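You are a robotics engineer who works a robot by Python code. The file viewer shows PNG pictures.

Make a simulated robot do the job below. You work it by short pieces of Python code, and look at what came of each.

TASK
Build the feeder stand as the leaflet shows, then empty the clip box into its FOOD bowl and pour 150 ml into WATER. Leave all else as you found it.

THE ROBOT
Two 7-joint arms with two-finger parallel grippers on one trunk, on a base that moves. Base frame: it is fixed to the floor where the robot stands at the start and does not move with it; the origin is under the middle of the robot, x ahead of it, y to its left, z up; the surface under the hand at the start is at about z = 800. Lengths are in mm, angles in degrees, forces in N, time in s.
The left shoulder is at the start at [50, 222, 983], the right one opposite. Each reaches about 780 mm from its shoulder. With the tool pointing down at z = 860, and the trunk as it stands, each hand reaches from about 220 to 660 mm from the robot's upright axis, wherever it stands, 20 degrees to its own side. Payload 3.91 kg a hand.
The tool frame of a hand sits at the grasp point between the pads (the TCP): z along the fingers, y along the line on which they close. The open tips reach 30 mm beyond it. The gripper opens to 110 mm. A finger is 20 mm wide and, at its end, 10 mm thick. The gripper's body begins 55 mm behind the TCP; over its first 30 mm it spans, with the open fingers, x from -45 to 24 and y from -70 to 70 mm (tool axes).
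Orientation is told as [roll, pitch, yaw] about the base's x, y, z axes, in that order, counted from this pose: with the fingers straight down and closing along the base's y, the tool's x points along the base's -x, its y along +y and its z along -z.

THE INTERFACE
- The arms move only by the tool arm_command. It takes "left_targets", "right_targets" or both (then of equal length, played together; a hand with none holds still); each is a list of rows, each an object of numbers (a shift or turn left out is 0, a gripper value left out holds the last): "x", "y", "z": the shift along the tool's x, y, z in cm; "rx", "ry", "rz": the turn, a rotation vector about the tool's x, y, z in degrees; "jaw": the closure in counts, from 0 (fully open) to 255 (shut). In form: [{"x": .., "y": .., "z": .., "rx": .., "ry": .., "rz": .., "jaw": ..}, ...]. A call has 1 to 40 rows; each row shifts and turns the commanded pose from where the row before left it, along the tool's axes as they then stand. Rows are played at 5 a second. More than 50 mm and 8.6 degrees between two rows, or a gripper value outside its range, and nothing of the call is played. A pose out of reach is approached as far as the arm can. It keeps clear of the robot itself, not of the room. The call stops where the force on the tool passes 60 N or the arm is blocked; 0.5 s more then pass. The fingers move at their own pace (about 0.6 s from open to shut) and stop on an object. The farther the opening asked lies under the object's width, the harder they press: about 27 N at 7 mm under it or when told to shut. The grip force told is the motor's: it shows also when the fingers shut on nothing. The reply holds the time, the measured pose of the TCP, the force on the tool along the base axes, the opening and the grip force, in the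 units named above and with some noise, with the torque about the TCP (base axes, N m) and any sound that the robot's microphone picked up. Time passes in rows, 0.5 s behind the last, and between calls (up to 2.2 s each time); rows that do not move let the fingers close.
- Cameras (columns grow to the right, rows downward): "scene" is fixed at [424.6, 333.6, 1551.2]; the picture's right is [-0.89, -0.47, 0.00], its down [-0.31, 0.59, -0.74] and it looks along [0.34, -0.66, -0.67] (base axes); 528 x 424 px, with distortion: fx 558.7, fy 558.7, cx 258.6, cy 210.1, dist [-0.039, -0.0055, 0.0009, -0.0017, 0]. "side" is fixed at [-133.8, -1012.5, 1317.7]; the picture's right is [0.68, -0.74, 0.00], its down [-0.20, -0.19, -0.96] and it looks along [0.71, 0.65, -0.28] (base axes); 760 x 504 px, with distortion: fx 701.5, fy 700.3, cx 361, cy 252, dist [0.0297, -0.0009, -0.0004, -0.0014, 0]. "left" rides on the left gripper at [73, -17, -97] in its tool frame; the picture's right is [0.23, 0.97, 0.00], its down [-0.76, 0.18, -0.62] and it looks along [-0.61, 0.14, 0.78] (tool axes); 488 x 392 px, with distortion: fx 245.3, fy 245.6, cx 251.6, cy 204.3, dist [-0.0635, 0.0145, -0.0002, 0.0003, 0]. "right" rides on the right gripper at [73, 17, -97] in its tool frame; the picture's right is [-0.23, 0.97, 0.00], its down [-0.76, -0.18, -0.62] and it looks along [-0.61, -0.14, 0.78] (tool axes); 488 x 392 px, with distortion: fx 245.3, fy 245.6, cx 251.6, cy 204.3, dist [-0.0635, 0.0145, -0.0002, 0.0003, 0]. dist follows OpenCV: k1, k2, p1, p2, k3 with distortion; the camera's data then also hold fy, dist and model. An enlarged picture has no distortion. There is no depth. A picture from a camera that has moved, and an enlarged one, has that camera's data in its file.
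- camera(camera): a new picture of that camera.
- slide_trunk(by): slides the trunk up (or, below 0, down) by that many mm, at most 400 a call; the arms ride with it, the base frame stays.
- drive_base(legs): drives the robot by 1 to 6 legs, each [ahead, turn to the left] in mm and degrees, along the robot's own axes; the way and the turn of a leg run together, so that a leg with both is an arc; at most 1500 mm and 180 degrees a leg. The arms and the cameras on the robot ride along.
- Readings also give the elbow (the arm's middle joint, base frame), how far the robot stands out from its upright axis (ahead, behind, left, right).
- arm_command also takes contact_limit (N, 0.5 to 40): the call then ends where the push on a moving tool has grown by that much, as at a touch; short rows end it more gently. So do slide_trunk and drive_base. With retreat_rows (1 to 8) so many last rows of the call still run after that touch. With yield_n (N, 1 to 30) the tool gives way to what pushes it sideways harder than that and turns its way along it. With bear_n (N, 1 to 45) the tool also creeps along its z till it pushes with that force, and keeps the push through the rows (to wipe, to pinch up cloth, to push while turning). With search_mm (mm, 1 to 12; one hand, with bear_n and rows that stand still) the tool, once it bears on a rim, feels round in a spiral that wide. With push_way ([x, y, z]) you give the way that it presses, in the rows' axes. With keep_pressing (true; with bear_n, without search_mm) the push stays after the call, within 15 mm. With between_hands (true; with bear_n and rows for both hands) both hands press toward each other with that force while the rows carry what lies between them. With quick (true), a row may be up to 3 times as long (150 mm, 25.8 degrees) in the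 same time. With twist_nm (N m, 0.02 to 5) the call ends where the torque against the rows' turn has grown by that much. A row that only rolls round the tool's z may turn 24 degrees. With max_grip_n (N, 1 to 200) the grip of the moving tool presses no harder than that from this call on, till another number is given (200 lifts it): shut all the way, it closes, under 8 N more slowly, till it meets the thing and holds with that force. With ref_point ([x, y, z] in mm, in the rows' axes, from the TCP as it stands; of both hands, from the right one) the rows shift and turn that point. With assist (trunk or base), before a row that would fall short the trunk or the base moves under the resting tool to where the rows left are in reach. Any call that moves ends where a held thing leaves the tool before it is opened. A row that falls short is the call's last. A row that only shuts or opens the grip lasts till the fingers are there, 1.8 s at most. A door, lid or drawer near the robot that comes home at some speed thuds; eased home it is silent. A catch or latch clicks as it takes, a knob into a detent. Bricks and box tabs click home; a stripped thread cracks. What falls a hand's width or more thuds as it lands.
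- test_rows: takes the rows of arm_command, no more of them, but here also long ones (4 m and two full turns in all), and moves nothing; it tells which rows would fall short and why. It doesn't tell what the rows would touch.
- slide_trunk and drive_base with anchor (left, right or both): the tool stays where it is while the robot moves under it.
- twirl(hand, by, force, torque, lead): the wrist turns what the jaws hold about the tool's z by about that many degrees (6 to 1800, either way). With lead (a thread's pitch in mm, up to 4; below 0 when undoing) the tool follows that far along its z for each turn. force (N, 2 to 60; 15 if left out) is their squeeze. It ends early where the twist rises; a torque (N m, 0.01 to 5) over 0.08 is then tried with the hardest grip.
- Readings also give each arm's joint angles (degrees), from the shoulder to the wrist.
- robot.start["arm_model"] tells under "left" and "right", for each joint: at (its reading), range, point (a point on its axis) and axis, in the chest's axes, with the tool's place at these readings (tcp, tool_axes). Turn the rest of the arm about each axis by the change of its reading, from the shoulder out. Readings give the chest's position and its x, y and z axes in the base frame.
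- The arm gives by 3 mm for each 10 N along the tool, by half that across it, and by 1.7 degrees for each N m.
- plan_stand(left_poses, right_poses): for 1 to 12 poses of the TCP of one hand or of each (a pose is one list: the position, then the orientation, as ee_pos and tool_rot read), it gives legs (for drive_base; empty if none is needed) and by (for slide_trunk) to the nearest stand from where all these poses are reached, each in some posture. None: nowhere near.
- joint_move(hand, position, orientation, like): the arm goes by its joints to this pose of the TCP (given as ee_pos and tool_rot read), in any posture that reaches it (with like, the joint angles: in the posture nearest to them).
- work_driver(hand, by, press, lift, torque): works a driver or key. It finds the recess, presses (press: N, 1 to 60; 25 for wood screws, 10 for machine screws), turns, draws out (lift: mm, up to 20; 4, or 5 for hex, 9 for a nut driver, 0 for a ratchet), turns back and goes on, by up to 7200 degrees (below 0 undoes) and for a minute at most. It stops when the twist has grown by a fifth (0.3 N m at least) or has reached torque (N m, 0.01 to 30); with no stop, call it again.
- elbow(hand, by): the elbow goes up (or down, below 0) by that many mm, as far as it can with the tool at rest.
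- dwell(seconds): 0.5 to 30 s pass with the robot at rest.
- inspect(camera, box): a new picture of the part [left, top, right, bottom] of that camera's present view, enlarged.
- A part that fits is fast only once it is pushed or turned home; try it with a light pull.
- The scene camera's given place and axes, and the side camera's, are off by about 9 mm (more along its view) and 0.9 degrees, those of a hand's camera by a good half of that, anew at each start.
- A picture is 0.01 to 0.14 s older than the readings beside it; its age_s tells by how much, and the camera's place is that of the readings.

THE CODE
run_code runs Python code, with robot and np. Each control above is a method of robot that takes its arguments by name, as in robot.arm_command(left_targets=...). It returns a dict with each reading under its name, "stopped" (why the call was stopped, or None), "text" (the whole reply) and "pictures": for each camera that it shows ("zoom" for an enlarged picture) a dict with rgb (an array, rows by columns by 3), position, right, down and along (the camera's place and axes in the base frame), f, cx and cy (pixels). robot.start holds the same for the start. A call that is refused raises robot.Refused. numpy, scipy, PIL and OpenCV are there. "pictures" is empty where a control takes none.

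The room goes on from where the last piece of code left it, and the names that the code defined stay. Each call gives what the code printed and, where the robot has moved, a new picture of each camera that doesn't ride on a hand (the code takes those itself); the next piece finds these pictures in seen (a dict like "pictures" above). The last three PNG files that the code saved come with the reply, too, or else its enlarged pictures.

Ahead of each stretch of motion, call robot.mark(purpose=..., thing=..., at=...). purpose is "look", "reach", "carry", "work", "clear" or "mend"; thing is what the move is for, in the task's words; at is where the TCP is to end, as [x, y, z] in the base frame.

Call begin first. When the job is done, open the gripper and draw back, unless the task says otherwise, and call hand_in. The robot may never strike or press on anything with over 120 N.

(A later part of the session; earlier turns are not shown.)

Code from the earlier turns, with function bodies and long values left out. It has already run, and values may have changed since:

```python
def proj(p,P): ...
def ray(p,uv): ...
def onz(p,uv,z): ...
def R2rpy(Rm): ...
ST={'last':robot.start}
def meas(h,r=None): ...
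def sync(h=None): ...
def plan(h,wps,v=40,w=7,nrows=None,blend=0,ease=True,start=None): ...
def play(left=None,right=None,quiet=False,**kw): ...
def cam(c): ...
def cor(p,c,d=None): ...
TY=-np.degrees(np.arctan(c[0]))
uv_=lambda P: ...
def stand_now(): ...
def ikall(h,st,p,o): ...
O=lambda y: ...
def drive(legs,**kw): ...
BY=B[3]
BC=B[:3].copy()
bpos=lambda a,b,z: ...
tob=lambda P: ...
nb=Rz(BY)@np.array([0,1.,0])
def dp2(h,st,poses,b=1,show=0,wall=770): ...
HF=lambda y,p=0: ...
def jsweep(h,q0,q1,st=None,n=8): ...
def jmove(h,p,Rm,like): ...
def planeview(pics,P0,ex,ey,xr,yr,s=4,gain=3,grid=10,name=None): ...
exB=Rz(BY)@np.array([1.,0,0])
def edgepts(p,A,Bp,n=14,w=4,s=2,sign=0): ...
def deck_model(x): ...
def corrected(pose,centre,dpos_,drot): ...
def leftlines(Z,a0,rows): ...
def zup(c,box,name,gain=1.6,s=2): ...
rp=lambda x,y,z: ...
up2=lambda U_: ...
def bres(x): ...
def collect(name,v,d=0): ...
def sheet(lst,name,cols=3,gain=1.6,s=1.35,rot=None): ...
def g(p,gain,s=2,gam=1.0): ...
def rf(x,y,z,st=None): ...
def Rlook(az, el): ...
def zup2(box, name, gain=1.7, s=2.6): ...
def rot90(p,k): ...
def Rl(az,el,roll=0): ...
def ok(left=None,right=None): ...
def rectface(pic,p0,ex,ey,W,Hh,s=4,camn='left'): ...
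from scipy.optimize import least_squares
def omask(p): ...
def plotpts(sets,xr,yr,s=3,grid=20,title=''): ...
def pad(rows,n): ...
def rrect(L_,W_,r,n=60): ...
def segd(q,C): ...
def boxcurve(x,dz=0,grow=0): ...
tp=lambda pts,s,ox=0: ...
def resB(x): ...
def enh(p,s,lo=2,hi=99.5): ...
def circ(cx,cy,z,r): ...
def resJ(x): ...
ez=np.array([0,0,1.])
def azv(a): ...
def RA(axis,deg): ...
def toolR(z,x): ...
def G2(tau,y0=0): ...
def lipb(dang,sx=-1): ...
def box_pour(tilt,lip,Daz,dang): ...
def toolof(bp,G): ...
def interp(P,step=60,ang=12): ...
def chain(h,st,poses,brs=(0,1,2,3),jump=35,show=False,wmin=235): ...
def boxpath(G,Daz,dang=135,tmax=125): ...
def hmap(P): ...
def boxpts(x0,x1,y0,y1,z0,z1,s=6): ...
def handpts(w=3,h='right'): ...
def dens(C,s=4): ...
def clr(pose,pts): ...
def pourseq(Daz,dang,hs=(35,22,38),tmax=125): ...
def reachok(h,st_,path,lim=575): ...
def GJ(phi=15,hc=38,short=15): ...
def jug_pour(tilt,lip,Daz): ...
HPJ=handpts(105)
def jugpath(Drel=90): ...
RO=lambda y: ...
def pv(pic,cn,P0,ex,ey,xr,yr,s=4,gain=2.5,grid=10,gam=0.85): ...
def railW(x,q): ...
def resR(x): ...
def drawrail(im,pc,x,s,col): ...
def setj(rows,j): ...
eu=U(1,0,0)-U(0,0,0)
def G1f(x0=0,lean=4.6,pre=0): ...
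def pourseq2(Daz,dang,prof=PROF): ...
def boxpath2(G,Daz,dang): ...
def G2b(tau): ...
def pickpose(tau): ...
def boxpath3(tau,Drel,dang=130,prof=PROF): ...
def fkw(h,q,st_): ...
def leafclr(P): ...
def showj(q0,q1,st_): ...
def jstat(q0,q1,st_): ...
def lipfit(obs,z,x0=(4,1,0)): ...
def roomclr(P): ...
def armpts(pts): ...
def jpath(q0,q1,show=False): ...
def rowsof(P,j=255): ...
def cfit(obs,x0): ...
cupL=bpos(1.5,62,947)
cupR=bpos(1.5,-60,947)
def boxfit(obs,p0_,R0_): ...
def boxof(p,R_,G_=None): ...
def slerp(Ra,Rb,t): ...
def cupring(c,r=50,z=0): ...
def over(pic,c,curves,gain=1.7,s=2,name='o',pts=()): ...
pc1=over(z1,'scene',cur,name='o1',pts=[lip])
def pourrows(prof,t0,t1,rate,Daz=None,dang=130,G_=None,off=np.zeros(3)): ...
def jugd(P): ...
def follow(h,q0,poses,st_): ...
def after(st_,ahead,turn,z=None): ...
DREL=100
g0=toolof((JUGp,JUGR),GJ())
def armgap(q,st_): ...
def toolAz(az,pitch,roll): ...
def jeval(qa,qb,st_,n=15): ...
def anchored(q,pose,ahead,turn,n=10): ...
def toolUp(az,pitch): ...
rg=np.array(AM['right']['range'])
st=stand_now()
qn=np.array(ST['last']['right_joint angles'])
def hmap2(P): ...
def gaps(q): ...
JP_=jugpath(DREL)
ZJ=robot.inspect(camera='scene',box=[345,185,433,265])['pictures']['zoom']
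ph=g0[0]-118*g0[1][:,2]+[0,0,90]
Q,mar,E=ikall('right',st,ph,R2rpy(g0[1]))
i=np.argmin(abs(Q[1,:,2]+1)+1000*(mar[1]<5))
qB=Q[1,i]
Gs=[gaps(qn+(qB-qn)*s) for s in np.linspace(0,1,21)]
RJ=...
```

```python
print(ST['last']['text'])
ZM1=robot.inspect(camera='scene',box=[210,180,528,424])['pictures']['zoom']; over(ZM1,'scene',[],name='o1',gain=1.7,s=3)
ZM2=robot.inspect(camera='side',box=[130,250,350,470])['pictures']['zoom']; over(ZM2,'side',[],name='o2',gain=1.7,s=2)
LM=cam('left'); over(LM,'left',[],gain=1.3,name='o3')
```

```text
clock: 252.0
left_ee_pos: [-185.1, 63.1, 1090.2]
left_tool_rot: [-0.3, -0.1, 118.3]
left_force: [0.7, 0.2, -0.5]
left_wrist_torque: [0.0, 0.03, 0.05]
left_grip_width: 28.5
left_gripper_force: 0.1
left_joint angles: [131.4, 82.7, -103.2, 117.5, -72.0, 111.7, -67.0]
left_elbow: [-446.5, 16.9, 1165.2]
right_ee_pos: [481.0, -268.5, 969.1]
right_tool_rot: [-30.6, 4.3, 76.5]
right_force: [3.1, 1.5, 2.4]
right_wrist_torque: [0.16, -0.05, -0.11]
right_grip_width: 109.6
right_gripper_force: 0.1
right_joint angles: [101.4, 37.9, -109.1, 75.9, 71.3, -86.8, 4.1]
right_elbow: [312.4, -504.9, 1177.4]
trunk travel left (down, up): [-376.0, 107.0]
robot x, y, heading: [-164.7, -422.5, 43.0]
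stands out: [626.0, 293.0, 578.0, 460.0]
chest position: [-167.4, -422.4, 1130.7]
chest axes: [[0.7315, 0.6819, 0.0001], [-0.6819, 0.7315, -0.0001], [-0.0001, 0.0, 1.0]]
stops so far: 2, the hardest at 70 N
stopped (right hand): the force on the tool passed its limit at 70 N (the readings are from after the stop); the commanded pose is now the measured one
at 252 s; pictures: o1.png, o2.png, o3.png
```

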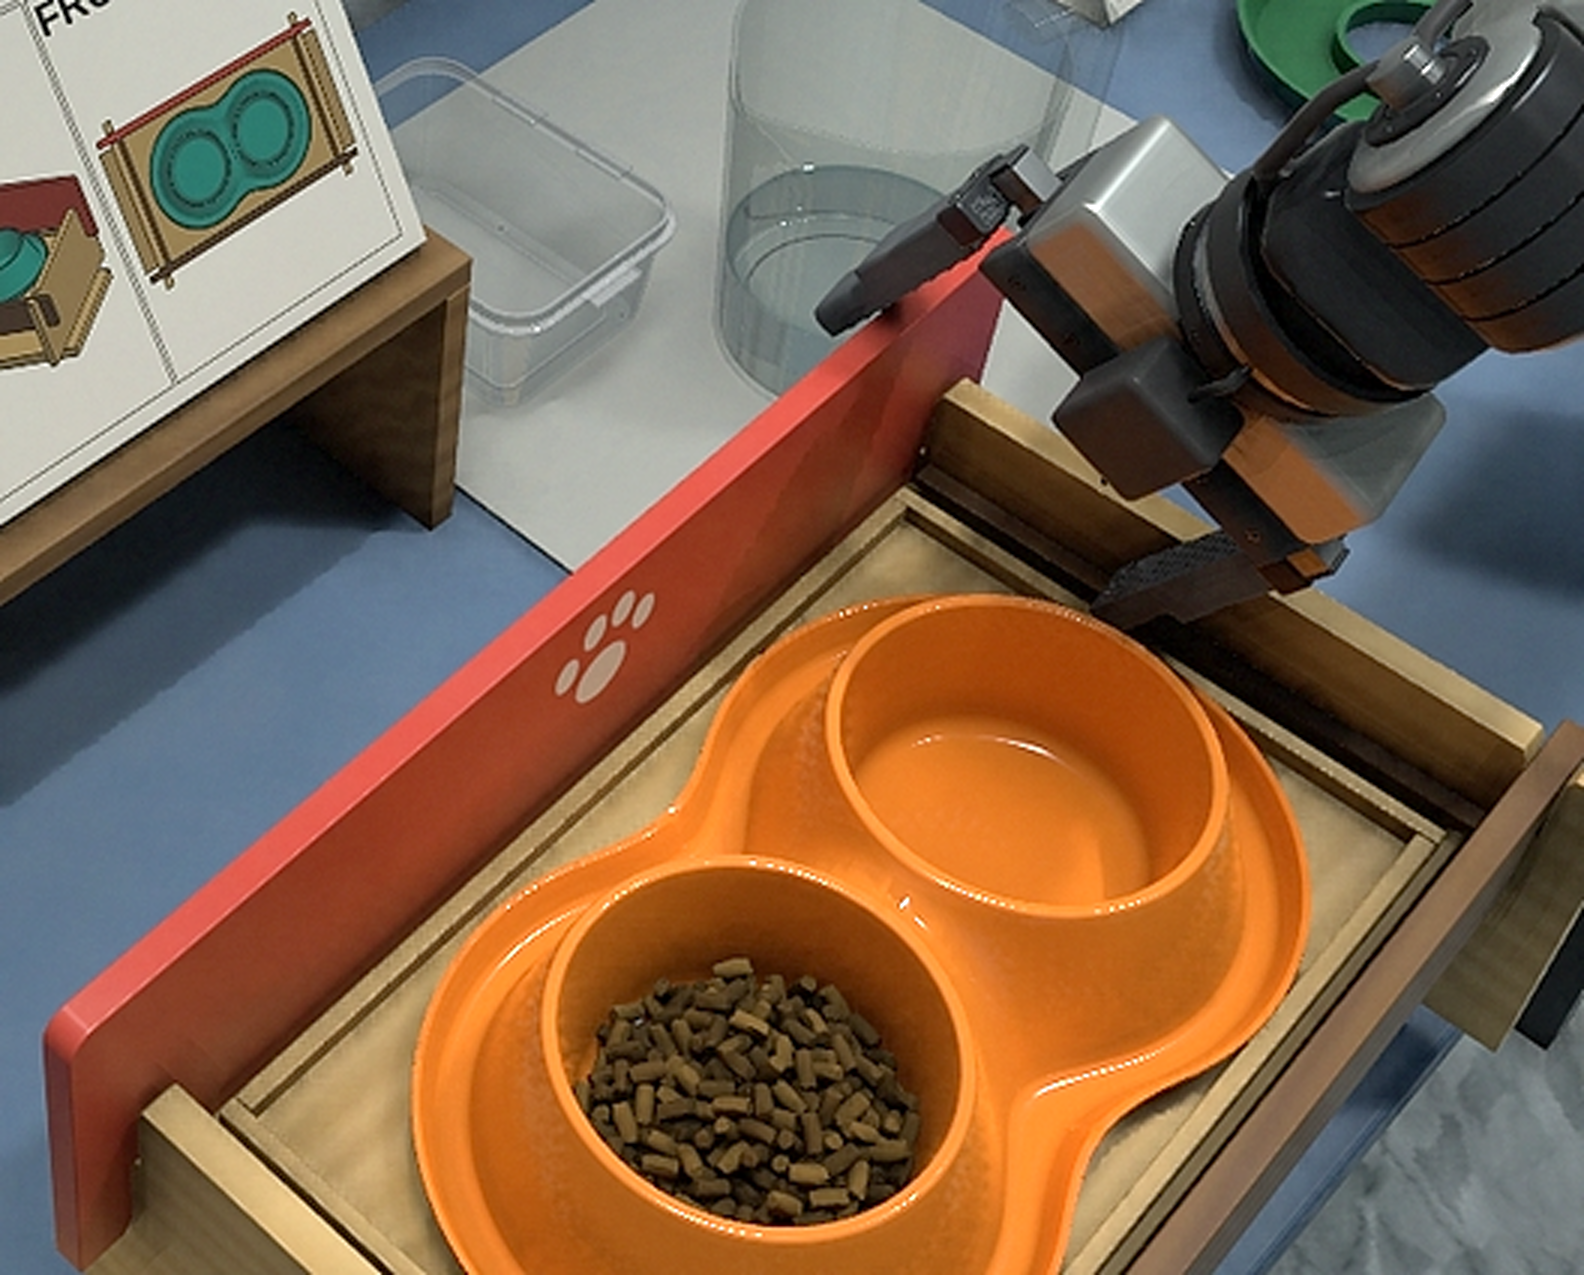

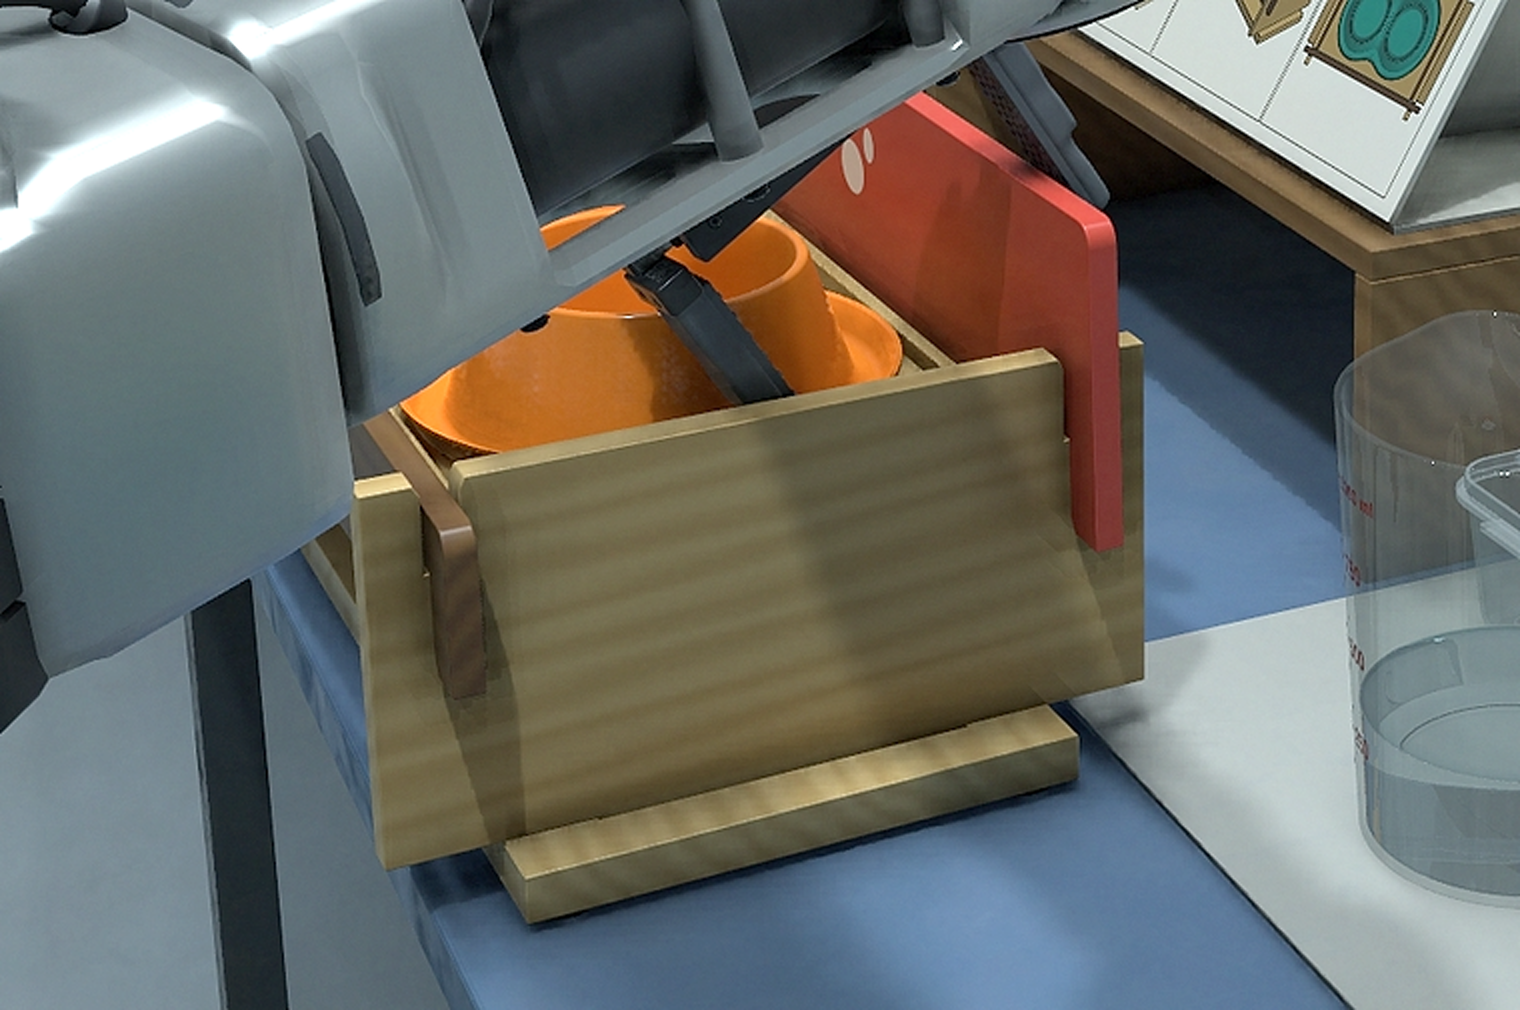

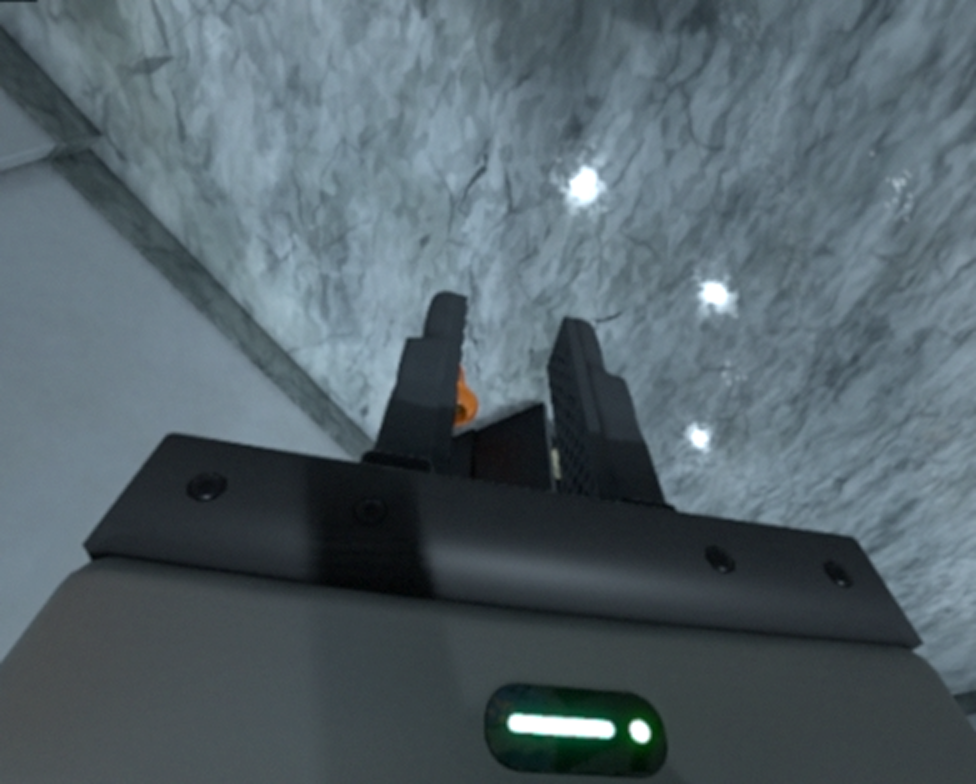

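```python
print(BC,uv_(np.array(BC)))
m1=cor(ZM1,'scene'); m2=cor(ZM2,'side'); m3=cor(RJ,'right')
# before the mishap (pc1, scale 2): red back's top front edge
print('old back edge',tob(onz(pc1,tp([(104,676),(1050,130)],2),990)).round(1))
E1=onz(m1,tp([(88,1030),(500,680),(880,352)],3),990); print('back edge',uv_(E1[0]).round(1),uv_(E1[1]).round(1),uv_(E1[2]).round(1),np.degrees(np.arctan2(*(E1[0]-E1[2])[[1,0]]))-90-TY)
E2=onz(m1,tp([(945,396),(1523,756)],3),937); print('side edge',uv_(E2[0]).round(1),uv_(E2[1]).round(1),np.degrees(np.arctan2(*(E2[0]-E2[1])[[1,0]]))-TY)
E3=onz(m2,tp([(505,845),(528,877),(1079,735),(1047,705)],2),811.5); print('base top',[uv_(x).round(1) for x in E3])
E4=onz(m2,tp([(530,922),(1079,777)],2),799.5); print('base bottom',[uv_(x).round(1) for x in E4],np.degrees(np.arctan2(*(E4[1]-E4[0])[[1,0]]))-TY)
```

```text
[532.1 -32.  817.4] [513.1 144.8 817.4]
old back edge [[  94.4  193.8  172.6]
 [  95.9 -114.8  172.6]]
back edge [567.4 247.3 990. ] [571.7 104.5 990. ] [578.  -62.8 990. ] 1.9525091742811007
side edge [ 579.1 -110.7  937. ] [ 389.3 -114.5  937. ] 1.1384053140303827
base top [array([ 397.6, -118.8,  811.5]), array([ 399.1, -140. ,  811.5]), array([ 579.6, -135.4,  811.5]), array([ 578.3, -112.1,  811.5])]
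base bottom [array([ 397.6, -144.9,  799.5]), array([ 577.2, -140.5,  799.5])] 1.4283573698843277
at 252 s; pictures: none, as the robot has not moved
```

```python
BC0=np.array(BC).copy(); BY0=BY; cupL0,cupR0=cupL.copy(),cupR.copy()
def setstand(c,yaw):
    global BC,BY,exB,nb
    BC=np.array([c[0],c[1],817.4]); BY=yaw; exB=azv(yaw); nb=azv(yaw+90)
yaw=TY+1.5; e1=azv(yaw); n1=azv(yaw+90)
# a of back edge = 95.2, b of the right side's inner face = -166
ca=E1.mean(0)@e1-95.2; cb=E2.mean(0)@n1+166
setstand(ca*e1+cb*n1,yaw); print(uv_(BC).round(1))
rimL=tp([(735,866),(640,885),(575,955),(556,1040),(575,1120),(650,1195),(780,1225),(900,1185),(957,1090),(940,995),(870,905)],3)
rimR=tp([(975,604),(890,620),(845,680),(838,740),(880,820),(970,885),(1080,903),(1180,865),(1213,780),(1175,685),(1080,622)],3)
print(cfit([(m1,rimL)],[0,62,947,50]),cfit([(m1,rimR)],[0,-60,947,50]))
def fixr(pts,r=50):
    def res(x):
        C=circ(*bpos(x[0],x[1],0)[:2],x[2],r); cc=proj(m1,C); return np.array([segd(q,cc) for q in pts])
    s=least_squares(res,[0,0 if pts is None else (62 if pts is rimL else -60),947]); return s.x.round(1),np.sqrt(np.mean(s.fun**2)).round(2)
print(fixr(rimL),fixr(rimR))
p1,R1=meas('right'); Bm=np.stack([exB,nb,ez],1)
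print('tcp',tob(p1).round(1)+[0,0,817.4],'axes x,y,z in stand frame',(R1.T@Bm).round(2))
for sy in (-1,1):
    for sx in (-1,1): print(sy,sx,'tip inner',(tob(p1+R1@[10*sx,55*sy,30])+[0,0,817.4]).round(1),'tip outer',(tob(p1+R1@[10*sx,65*sy,30])+[0,0,817.4]).round(1),'root',(tob(p1+R1@[10*sx,55*sy,-20])+[0,0,817.4]).round(1))
cur=[(cupring(bpos(1.5,62,947)),(0,255,255)),(cupring(bpos(1.5,-60,947)),(0,255,255))]
over(ZM1,'scene',cur,name='o1',gain=1.7,s=3);
```

```text
[478.3  53.3 817.4]
(array([-173.4,  405.1, 1552.4,    0. ]), np.float64(0.0)) (array([-173.4,  405.1, 1552.5,    0. ]), np.float64(0.0))
(array([  0.1,  56.1, 941.3]), np.float64(1.46)) (array([  2. , -63.8, 946.2]), np.float64(0.7))
tcp [[  60.4 -150.2  969.1]] axes x,y,z in stand frame [[ 0.1 -1.   0.1]
 [-0.9 -0.1 -0.5]
 [ 0.5 -0.  -0.9]]
-1 -1 tip inner [[ 122.1 -135.5  970.5]] tip outer [[ 130.6 -134.5  975.6]] root [[  96.5 -134.2 1013.4]]
-1 1 tip inner [[ 123.5 -155.4  972. ]] tip outer [[ 132.1 -154.4  977.1]] root [[  97.9 -154.1 1014.9]]
1 -1 tip inner [[  28.  -146.7  914.7]] tip outer [[  19.4 -147.7  909.6]] root [[   2.3 -145.3  957.6]]
1 1 tip inner [[  29.4 -166.6  916.2]] tip outer [[  20.9 -167.6  911.1]] root [[   3.8 -165.2  959.1]]
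at 252 s; pictures: o1.png
```

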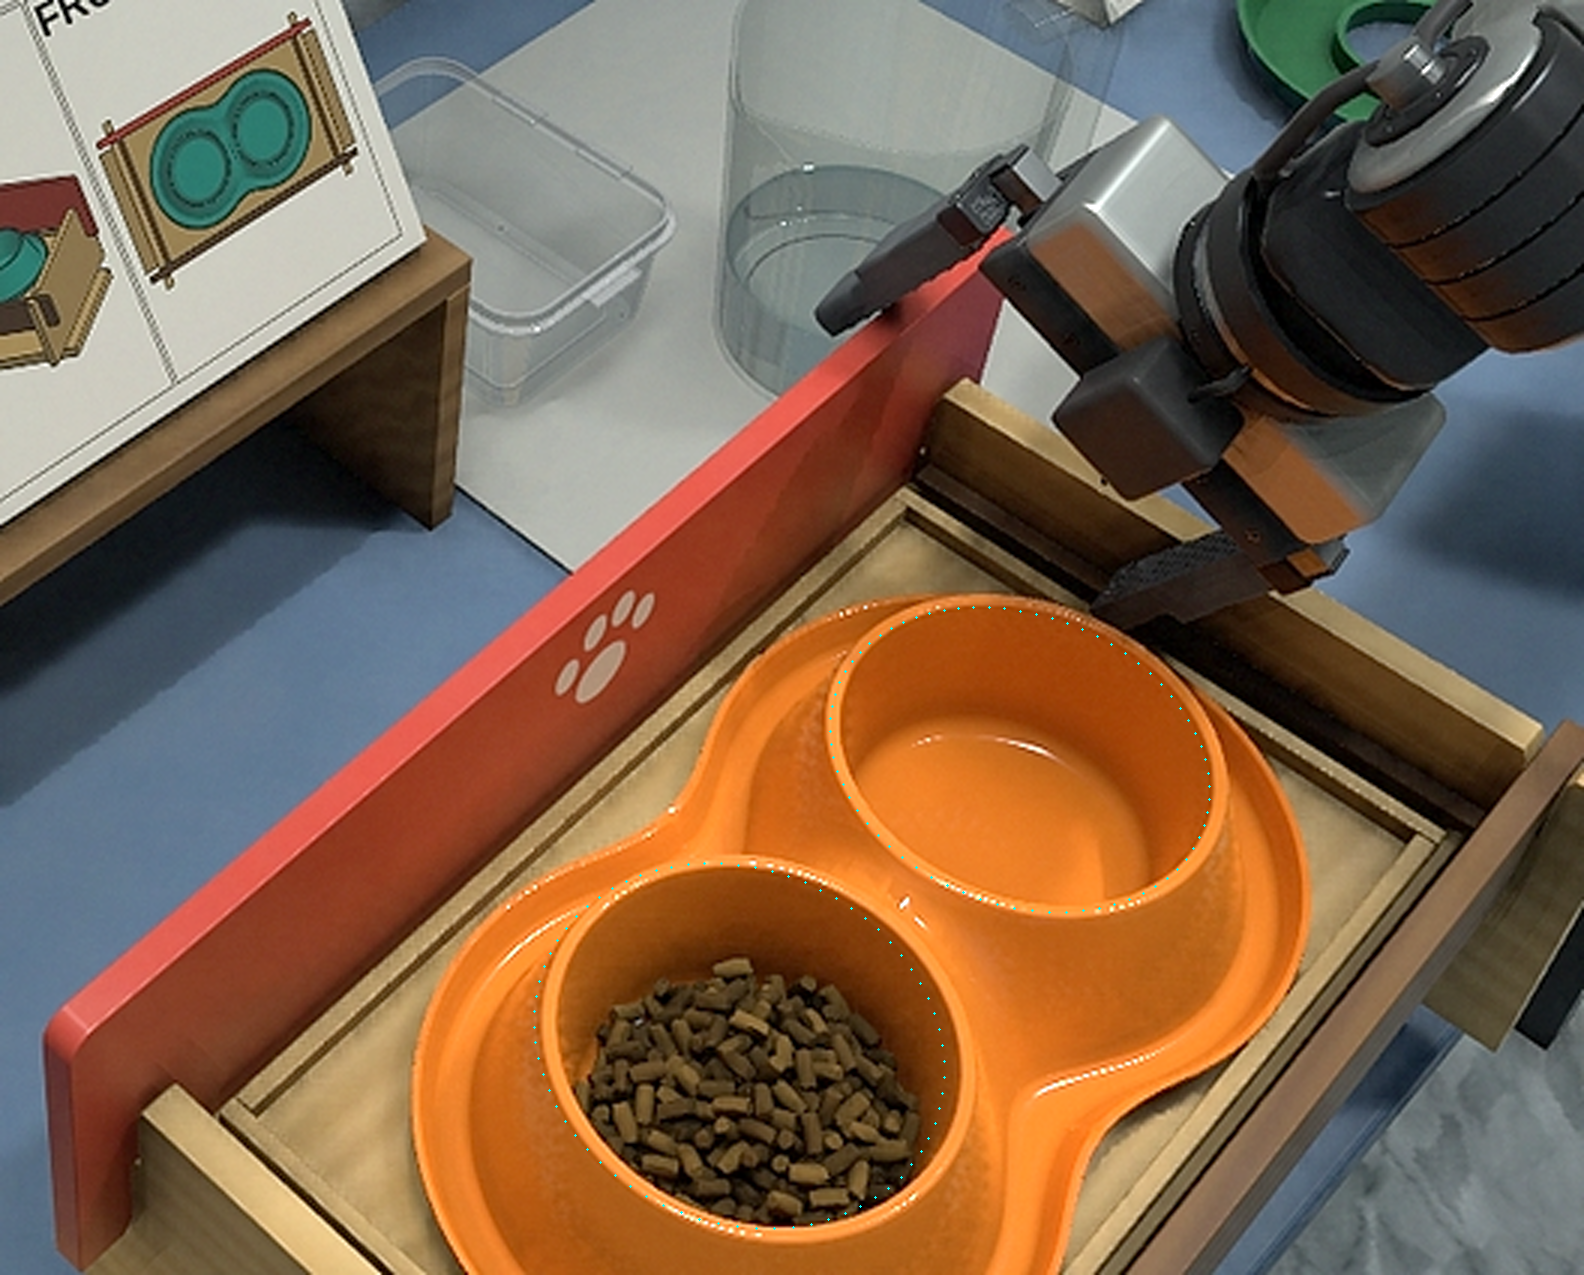

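```python
def onb(p,uv,b0):
    v=ray(p,uv); t=(b0-(p['position']-BC)@nb)/(v@nb); return tob(p['position']+v*t[:,None])+[0,0,817.4]
print('rail end',onb(m2,tp([(440,532),(472,526),(447,697),(484,692)],2),-198).round(1))
print('red end',onb(m2,tp([(1085,235),(1116,232),(1097,549),(1123,545)],2),-198).round(1))
print('side outer',onb(m2,tp([(466,476),(1060,362),(1143,345),(1143,680),(385,868),(355,497)],2),-177).round(1))
def pushpose(c,yaw,b_,z_=896,a_=-16):
    e,n=azv(yaw),azv(yaw+90); zt=-ez*np.cos(np.radians(10))+n*np.sin(np.radians(10))
    return np.r_[(c+a_*e+b_*n)[:2],z_],toolR(zt,-n)
p1,R1=meas('right'); qn=np.array(ST['last']['right_joint angles'])
pp0=pushpose(BC,BY,-207); print(np.round(R2rpy(pp0[1]),1),uv_(pp0[0]).round())
out1=p1-45*R1[:,2]
wps=[(out1-20*R1[:,2]+[0,0,12]-8*nb,slerp(R1,pp0[1],0.15),0),(pushpose(BC,BY,-218,1010,-10)[0],slerp(R1,pp0[1],0.8),0),(pushpose(BC,BY,-214,960)[0],pp0[1],0),(pp0[0],pp0[1],0)]
ra=plan('right',[(out1,R1,0)],v=5,ease=False)
rb=plan('right',wps,v=22,w=6,blend=0.8,start=(out1,R1))
def fingerpts(w=110):
    P=[]
    for sy in (-1,1):
        for z in np.linspace(-55,30,18):
            for x in (-10,0,10):
                for y in (0,10 if z>5 else 16): P.append([x,sy*(w/2+y),z])
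    for z in (-55,-85):
        for x in np.linspace(-45,24,8):
            for y in np.linspace(-70,70,15): P.append([x,y,z])
    return np.array(P)
FO=fingerpts()
BOXES={'side':([-125,-177,811],[125,-165.5,937]),'red':([95,-198,880],[107,198,990]),'rail':([-107,-198,870],[-95,198,928]),'base':([-91,-198,799],[91,198,812]),'cup':([-55,-118,900],[58,118,947])}
def sgap(P):
    B=tob(P)+[0,0,817.4]; return {k:int(np.linalg.norm(np.maximum(np.maximum(np.array(lo)-B,B-np.array(hi)),0),axis=1).min()) for k,(lo,hi) in BOXES.items()}
F=follow('right',qn,[x[:2] for x in ra+rb],st)
for (p,R_,j),(q,pts) in list(zip(ra+rb,F))[::2]: print((tob(p)[0]+[0,0,817.4]).round(),sgap(p+FO@R_.T),round(jugd(p+HPJ@R_.T)),q.round())
```

```text
rail end [[-104.1 -198.   930.6]
 [ -95.1 -198.   930.4]
 [-105.6 -198.   879.3]
 [ -95.  -198.   878.3]]
red end [[  97.7 -198.   985.1]
 [ 108.3 -198.   984.3]
 [ 100.4 -198.   879.1]
 [ 109.6 -198.   878.5]]
side outer [[ -90.7 -177.   936.6]
 [  98.2 -177.   935.6]
 [ 127.6 -177.   935.8]
 [ 126.5 -177.   817.1]
 [-122.5 -177.   818. ]
 [-122.4 -177.   936.9]]
[  0.  -10.   72.3] [ 468. -154.  896.]
[  58. -150.  973.] {'side': 0, 'red': 3, 'rail': 81, 'base': 101, 'cup': 27} 102 [ 102.   38. -109.   76.   72.  -87.    4.]
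[  53. -150.  982.] {'side': 0, 'red': 3, 'rail': 82, 'base': 110, 'cup': 27} 108 [ 103.   38. -109.   77.   72.  -89.    5.]
[  48. -150.  991.] {'side': 0, 'red': 3, 'rail': 82, 'base': 119, 'cup': 27} 114 [ 104.   38. -108.   78.   73.  -90.    5.]
[  42. -149.  999.] {'side': 4, 'red': 10, 'rail': 82, 'base': 127, 'cup': 27} 121 [ 105.   38. -108.   79.   73.  -91.    5.]
[  37. -149. 1008.] {'side': 12, 'red': 19, 'rail': 82, 'base': 136, 'cup': 28} 128 [ 106.   37. -107.   79.   74.  -92.    5.]
[  26. -160. 1031.] {'side': 38, 'red': 38, 'rail': 88, 'base': 163, 'cup': 46} 136 [ 108.   41. -104.   82.   78.  -94.    5.]
[   7. -190. 1022.] {'side': 39, 'red': 26, 'rail': 67, 'base': 163, 'cup': 69} 116 [ 107.   50. -101.   91.   86.  -91.    8.]
[ -10. -216. 1002.] {'side': 39, 'red': 37, 'rail': 45, 'base': 154, 'cup': 87} 105 [104.  58. -98.  97.  92. -86.   9.]
[ -15. -214.  961.] {'side': 21, 'red': 39, 'rail': 15, 'base': 119, 'cup': 80} 107 [ 99.  60. -99.  97.  93. -79.   8.]
[ -16. -209.  918.] {'side': 17, 'red': 40, 'rail': 8, 'base': 76, 'cup': 65} 96 [  95.   59. -101.   96.   90.  -73.    8.]
[ -16. -207.  896.] {'side': 14, 'red': 40, 'rail': 8, 'base': 54, 'cup': 55} 95 [  92.   58. -102.   95.   89.  -70.    8.]
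at 252 s; pictures: none, as the robot has not moved
```

```python
pp0=pushpose(BC,BY,-205,a_=-14)
wps=[(out1-20*R1[:,2]+[0,0,12]-8*nb,slerp(R1,pp0[1],0.15),0),(pushpose(BC,BY,-218,1010,-8)[0],slerp(R1,pp0[1],0.8),0),(pushpose(BC,BY,-214,960,-13)[0],pp0[1],0),(pp0[0],pp0[1],0)]
sync('right'); ra=plan('right',[(out1,R1,0)],v=5,ease=False)
rb=plan('right',wps,v=22,w=6,blend=0.8,start=(out1,R1))
if ok(right=ra+rb):
    robot.mark(purpose='mend',thing='feeder stand',at=[float(x) for x in pp0[0]])
    r=play(right=ra,contact_limit=10)
    if not r['stopped']:
        rb=plan('right',wps,v=22,w=6,blend=0.8)
        r=play(right=rb); print((tob(meas('right')[0])+[0,0,817.4]).round(1))
ZM1=robot.inspect(camera='scene',box=[210,180,528,424])['pictures']['zoom']; m1=over(ZM1,'scene',cur,name='o1',gain=1.7,s=3)
ZM2=robot.inspect(camera='side',box=[130,250,350,470])['pictures']['zoom']; m2=over(ZM2,'side',[],name='o2',gain=1.7,s=2)
RJ=cam('right'); m3=over(RJ,'right',[],gain=1.3,name='o3')
```

```text
every row is in reach
t 254.7 stopped: None base [-164.7, -422.1, 43.1] chest z 1132.3
  right [456.6, -258.3, 1006.1] [-31.5, 5.3, 77.6] F [0.2, -0.3, -0.1] T [0.02, -0.02, 0.02] w 110.2 0.1 
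     q [104.9, 36.9, -107.2, 79.6, 72.4, -92.6, 5.1] elb [308.5, -503.6, 1190.0]
   right joints allow a turn about the tool's z of : [170.0, -180.0]
   stops so far : 2, the hardest at 70 N
t 257.5 stopped: None base [-164.7, -422.1, 43.1] chest z 1134.8
  right [393.6, -299.6, 893.0] [-1.1, -8.9, 73.8] F [0.1, -0.1, 0.5] T [-0.02, -0.01, -0.01] w 110.2 0.1 
     q [91.1, 56.7, -101.5, 94.0, 87.7, -70.8, 7.1] elb [316.3, -601.5, 1134.0]
   right joints allow a turn about the tool's z of : [160.0, -180.0]
   stops so far : 2, the hardest at 70 N
[[ -13.4 -206.4  893. ]]
at 258 s; pictures: scene, side, o1.png, o2.png, o3.png
```

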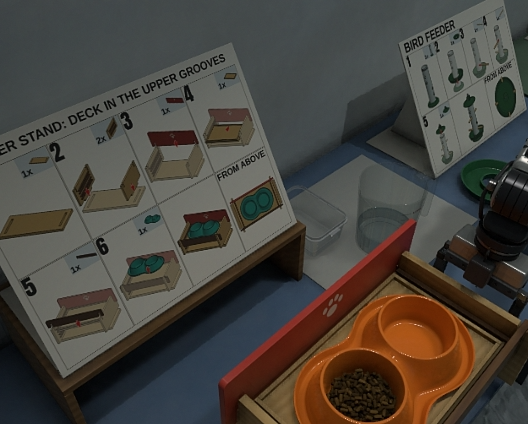

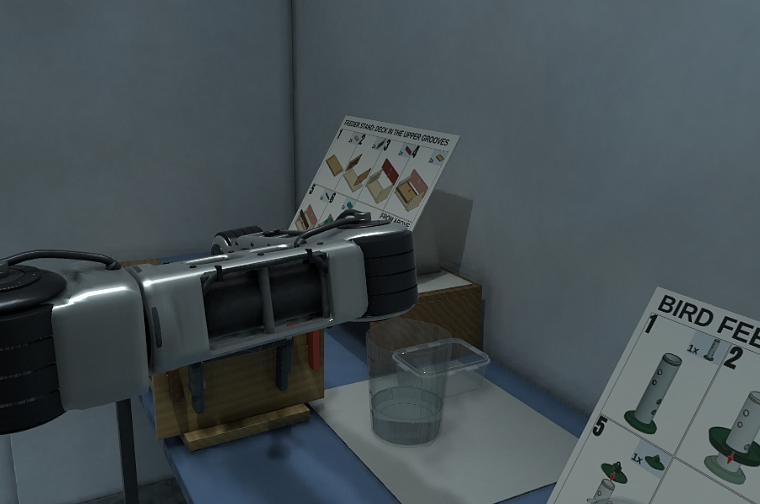

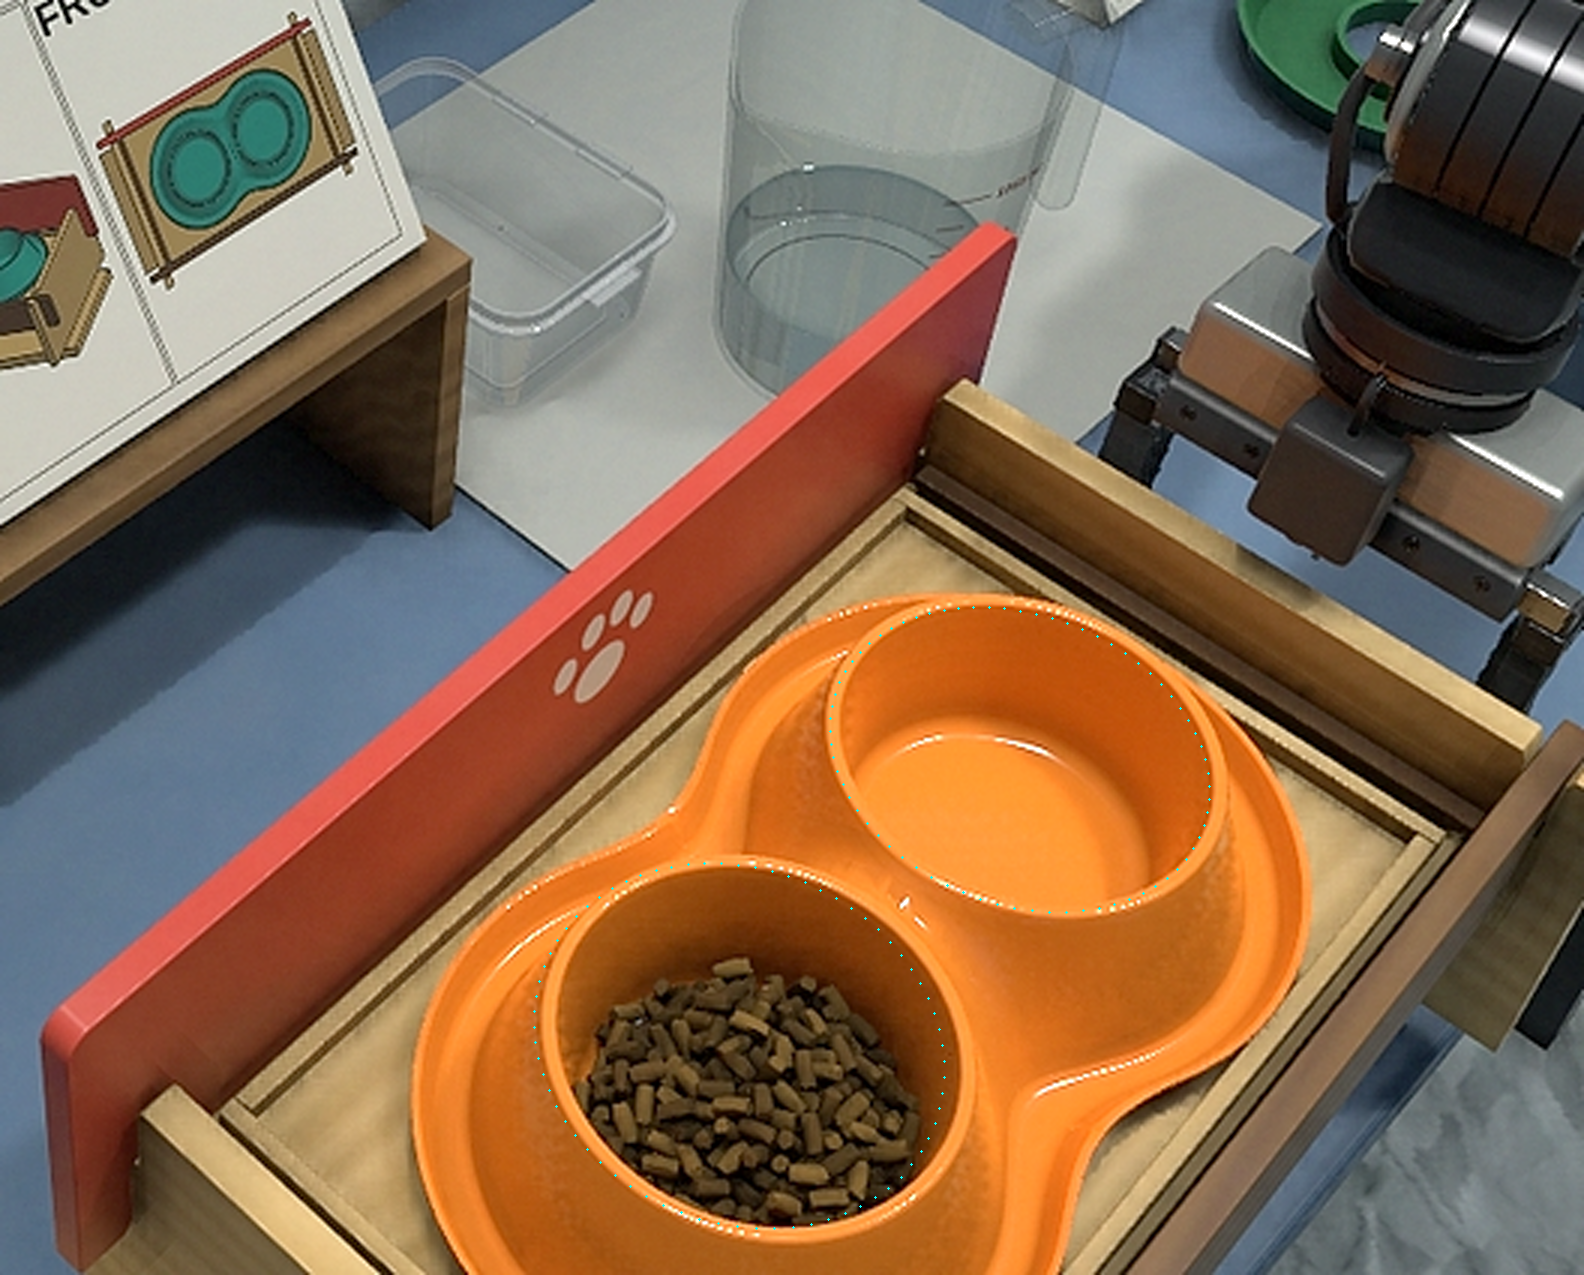

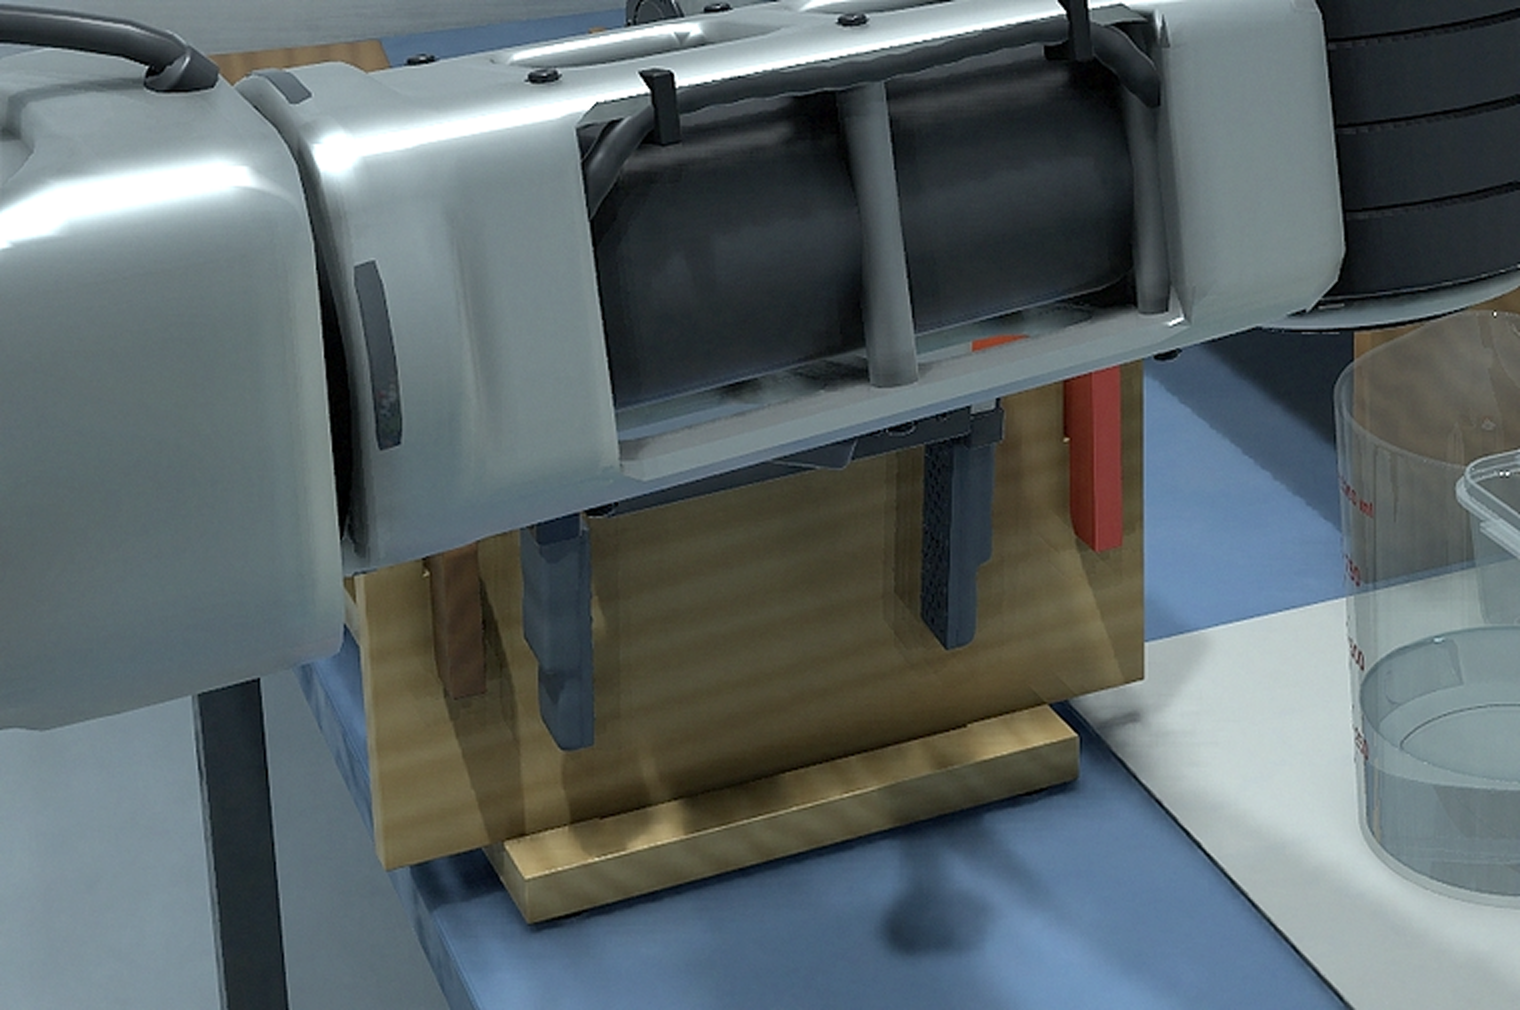

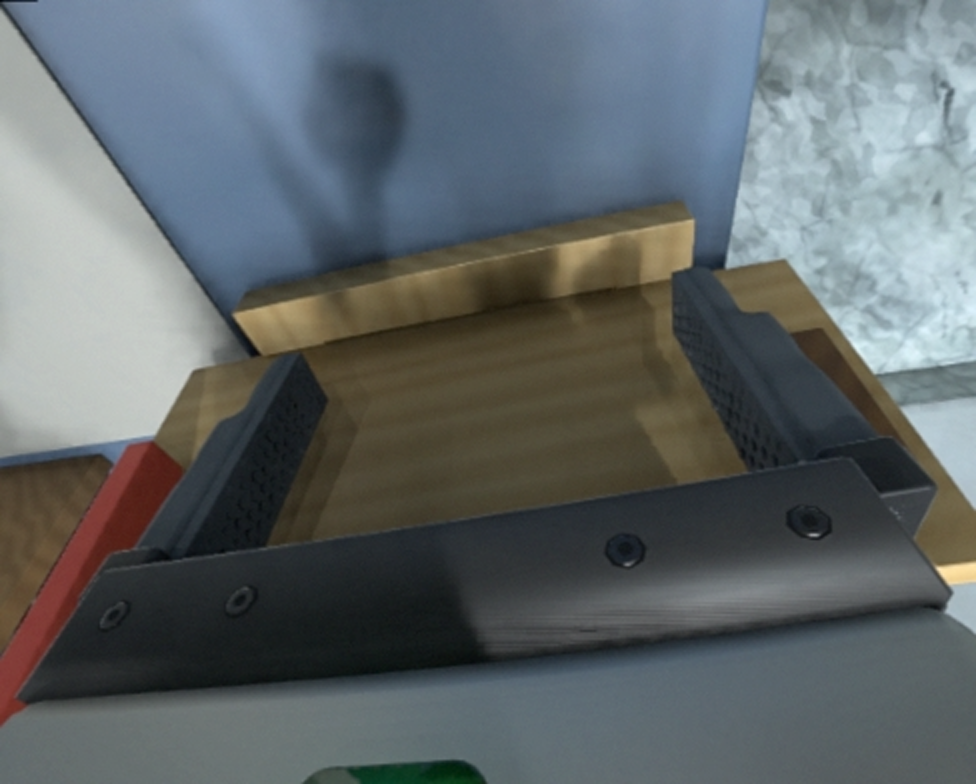

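```python
sync('right')
c_a=pushpose(BC,BY,-191,a_=-14); c_b=pushpose(BC0,BY0,-190,a_=-14)
rows=plan('right',[(c_a[0],c_a[1],0),(c_b[0],c_b[1],0)],v=5,w=2,ease=False)
print(len(rows),uv_(c_a[0]).round(),uv_(c_b[0]).round())
if ok(right=rows):
    robot.mark(purpose='mend',thing='feeder stand',at=[float(x) for x in c_b[0]])
    r=play(right=rows,contact_limit=32)
ZM1=robot.inspect(camera='scene',box=[120,180,500,424])['pictures']['zoom']
cur0=[(cupring(cupL0),(0,255,255)),(cupring(cupR0),(0,255,255))]
m1=over(ZM1,'scene',cur0,name='o1',gain=1.7,s=3)
ZM2=robot.inspect(camera='side',box=[120,220,340,440])['pictures']['zoom']; m2=over(ZM2,'side',[],name='o2',gain=1.7,s=2)
RJ=cam('right'); m3=over(RJ,'right',[],gain=1.3,name='o3')
```

```text
23 [ 469. -138.  896.] [474. -42. 896.]
every row is in reach
  resync right err 7.0 1.8
t 262.6 stopped: None base [-164.7, -422.2, 43.0] chest z 1134.6
  right [431.5, -201.5, 897.9] [0.0, -8.9, 64.6] F [-5.9, -14.1, 0.2] T [-0.39, 0.21, 0.85] w 110.1 0.0 
     q [88.7, 35.6, -98.4, 64.8, 91.9, -72.4, 7.7] elb [314.7, -492.6, 1124.9]
   right joints allow a turn about the tool's z of : [160.0, -180.0]
   stops so far : 2, the hardest at 70 N
at 263 s; pictures: scene, side, o1.png, o2.png, o3.png
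```

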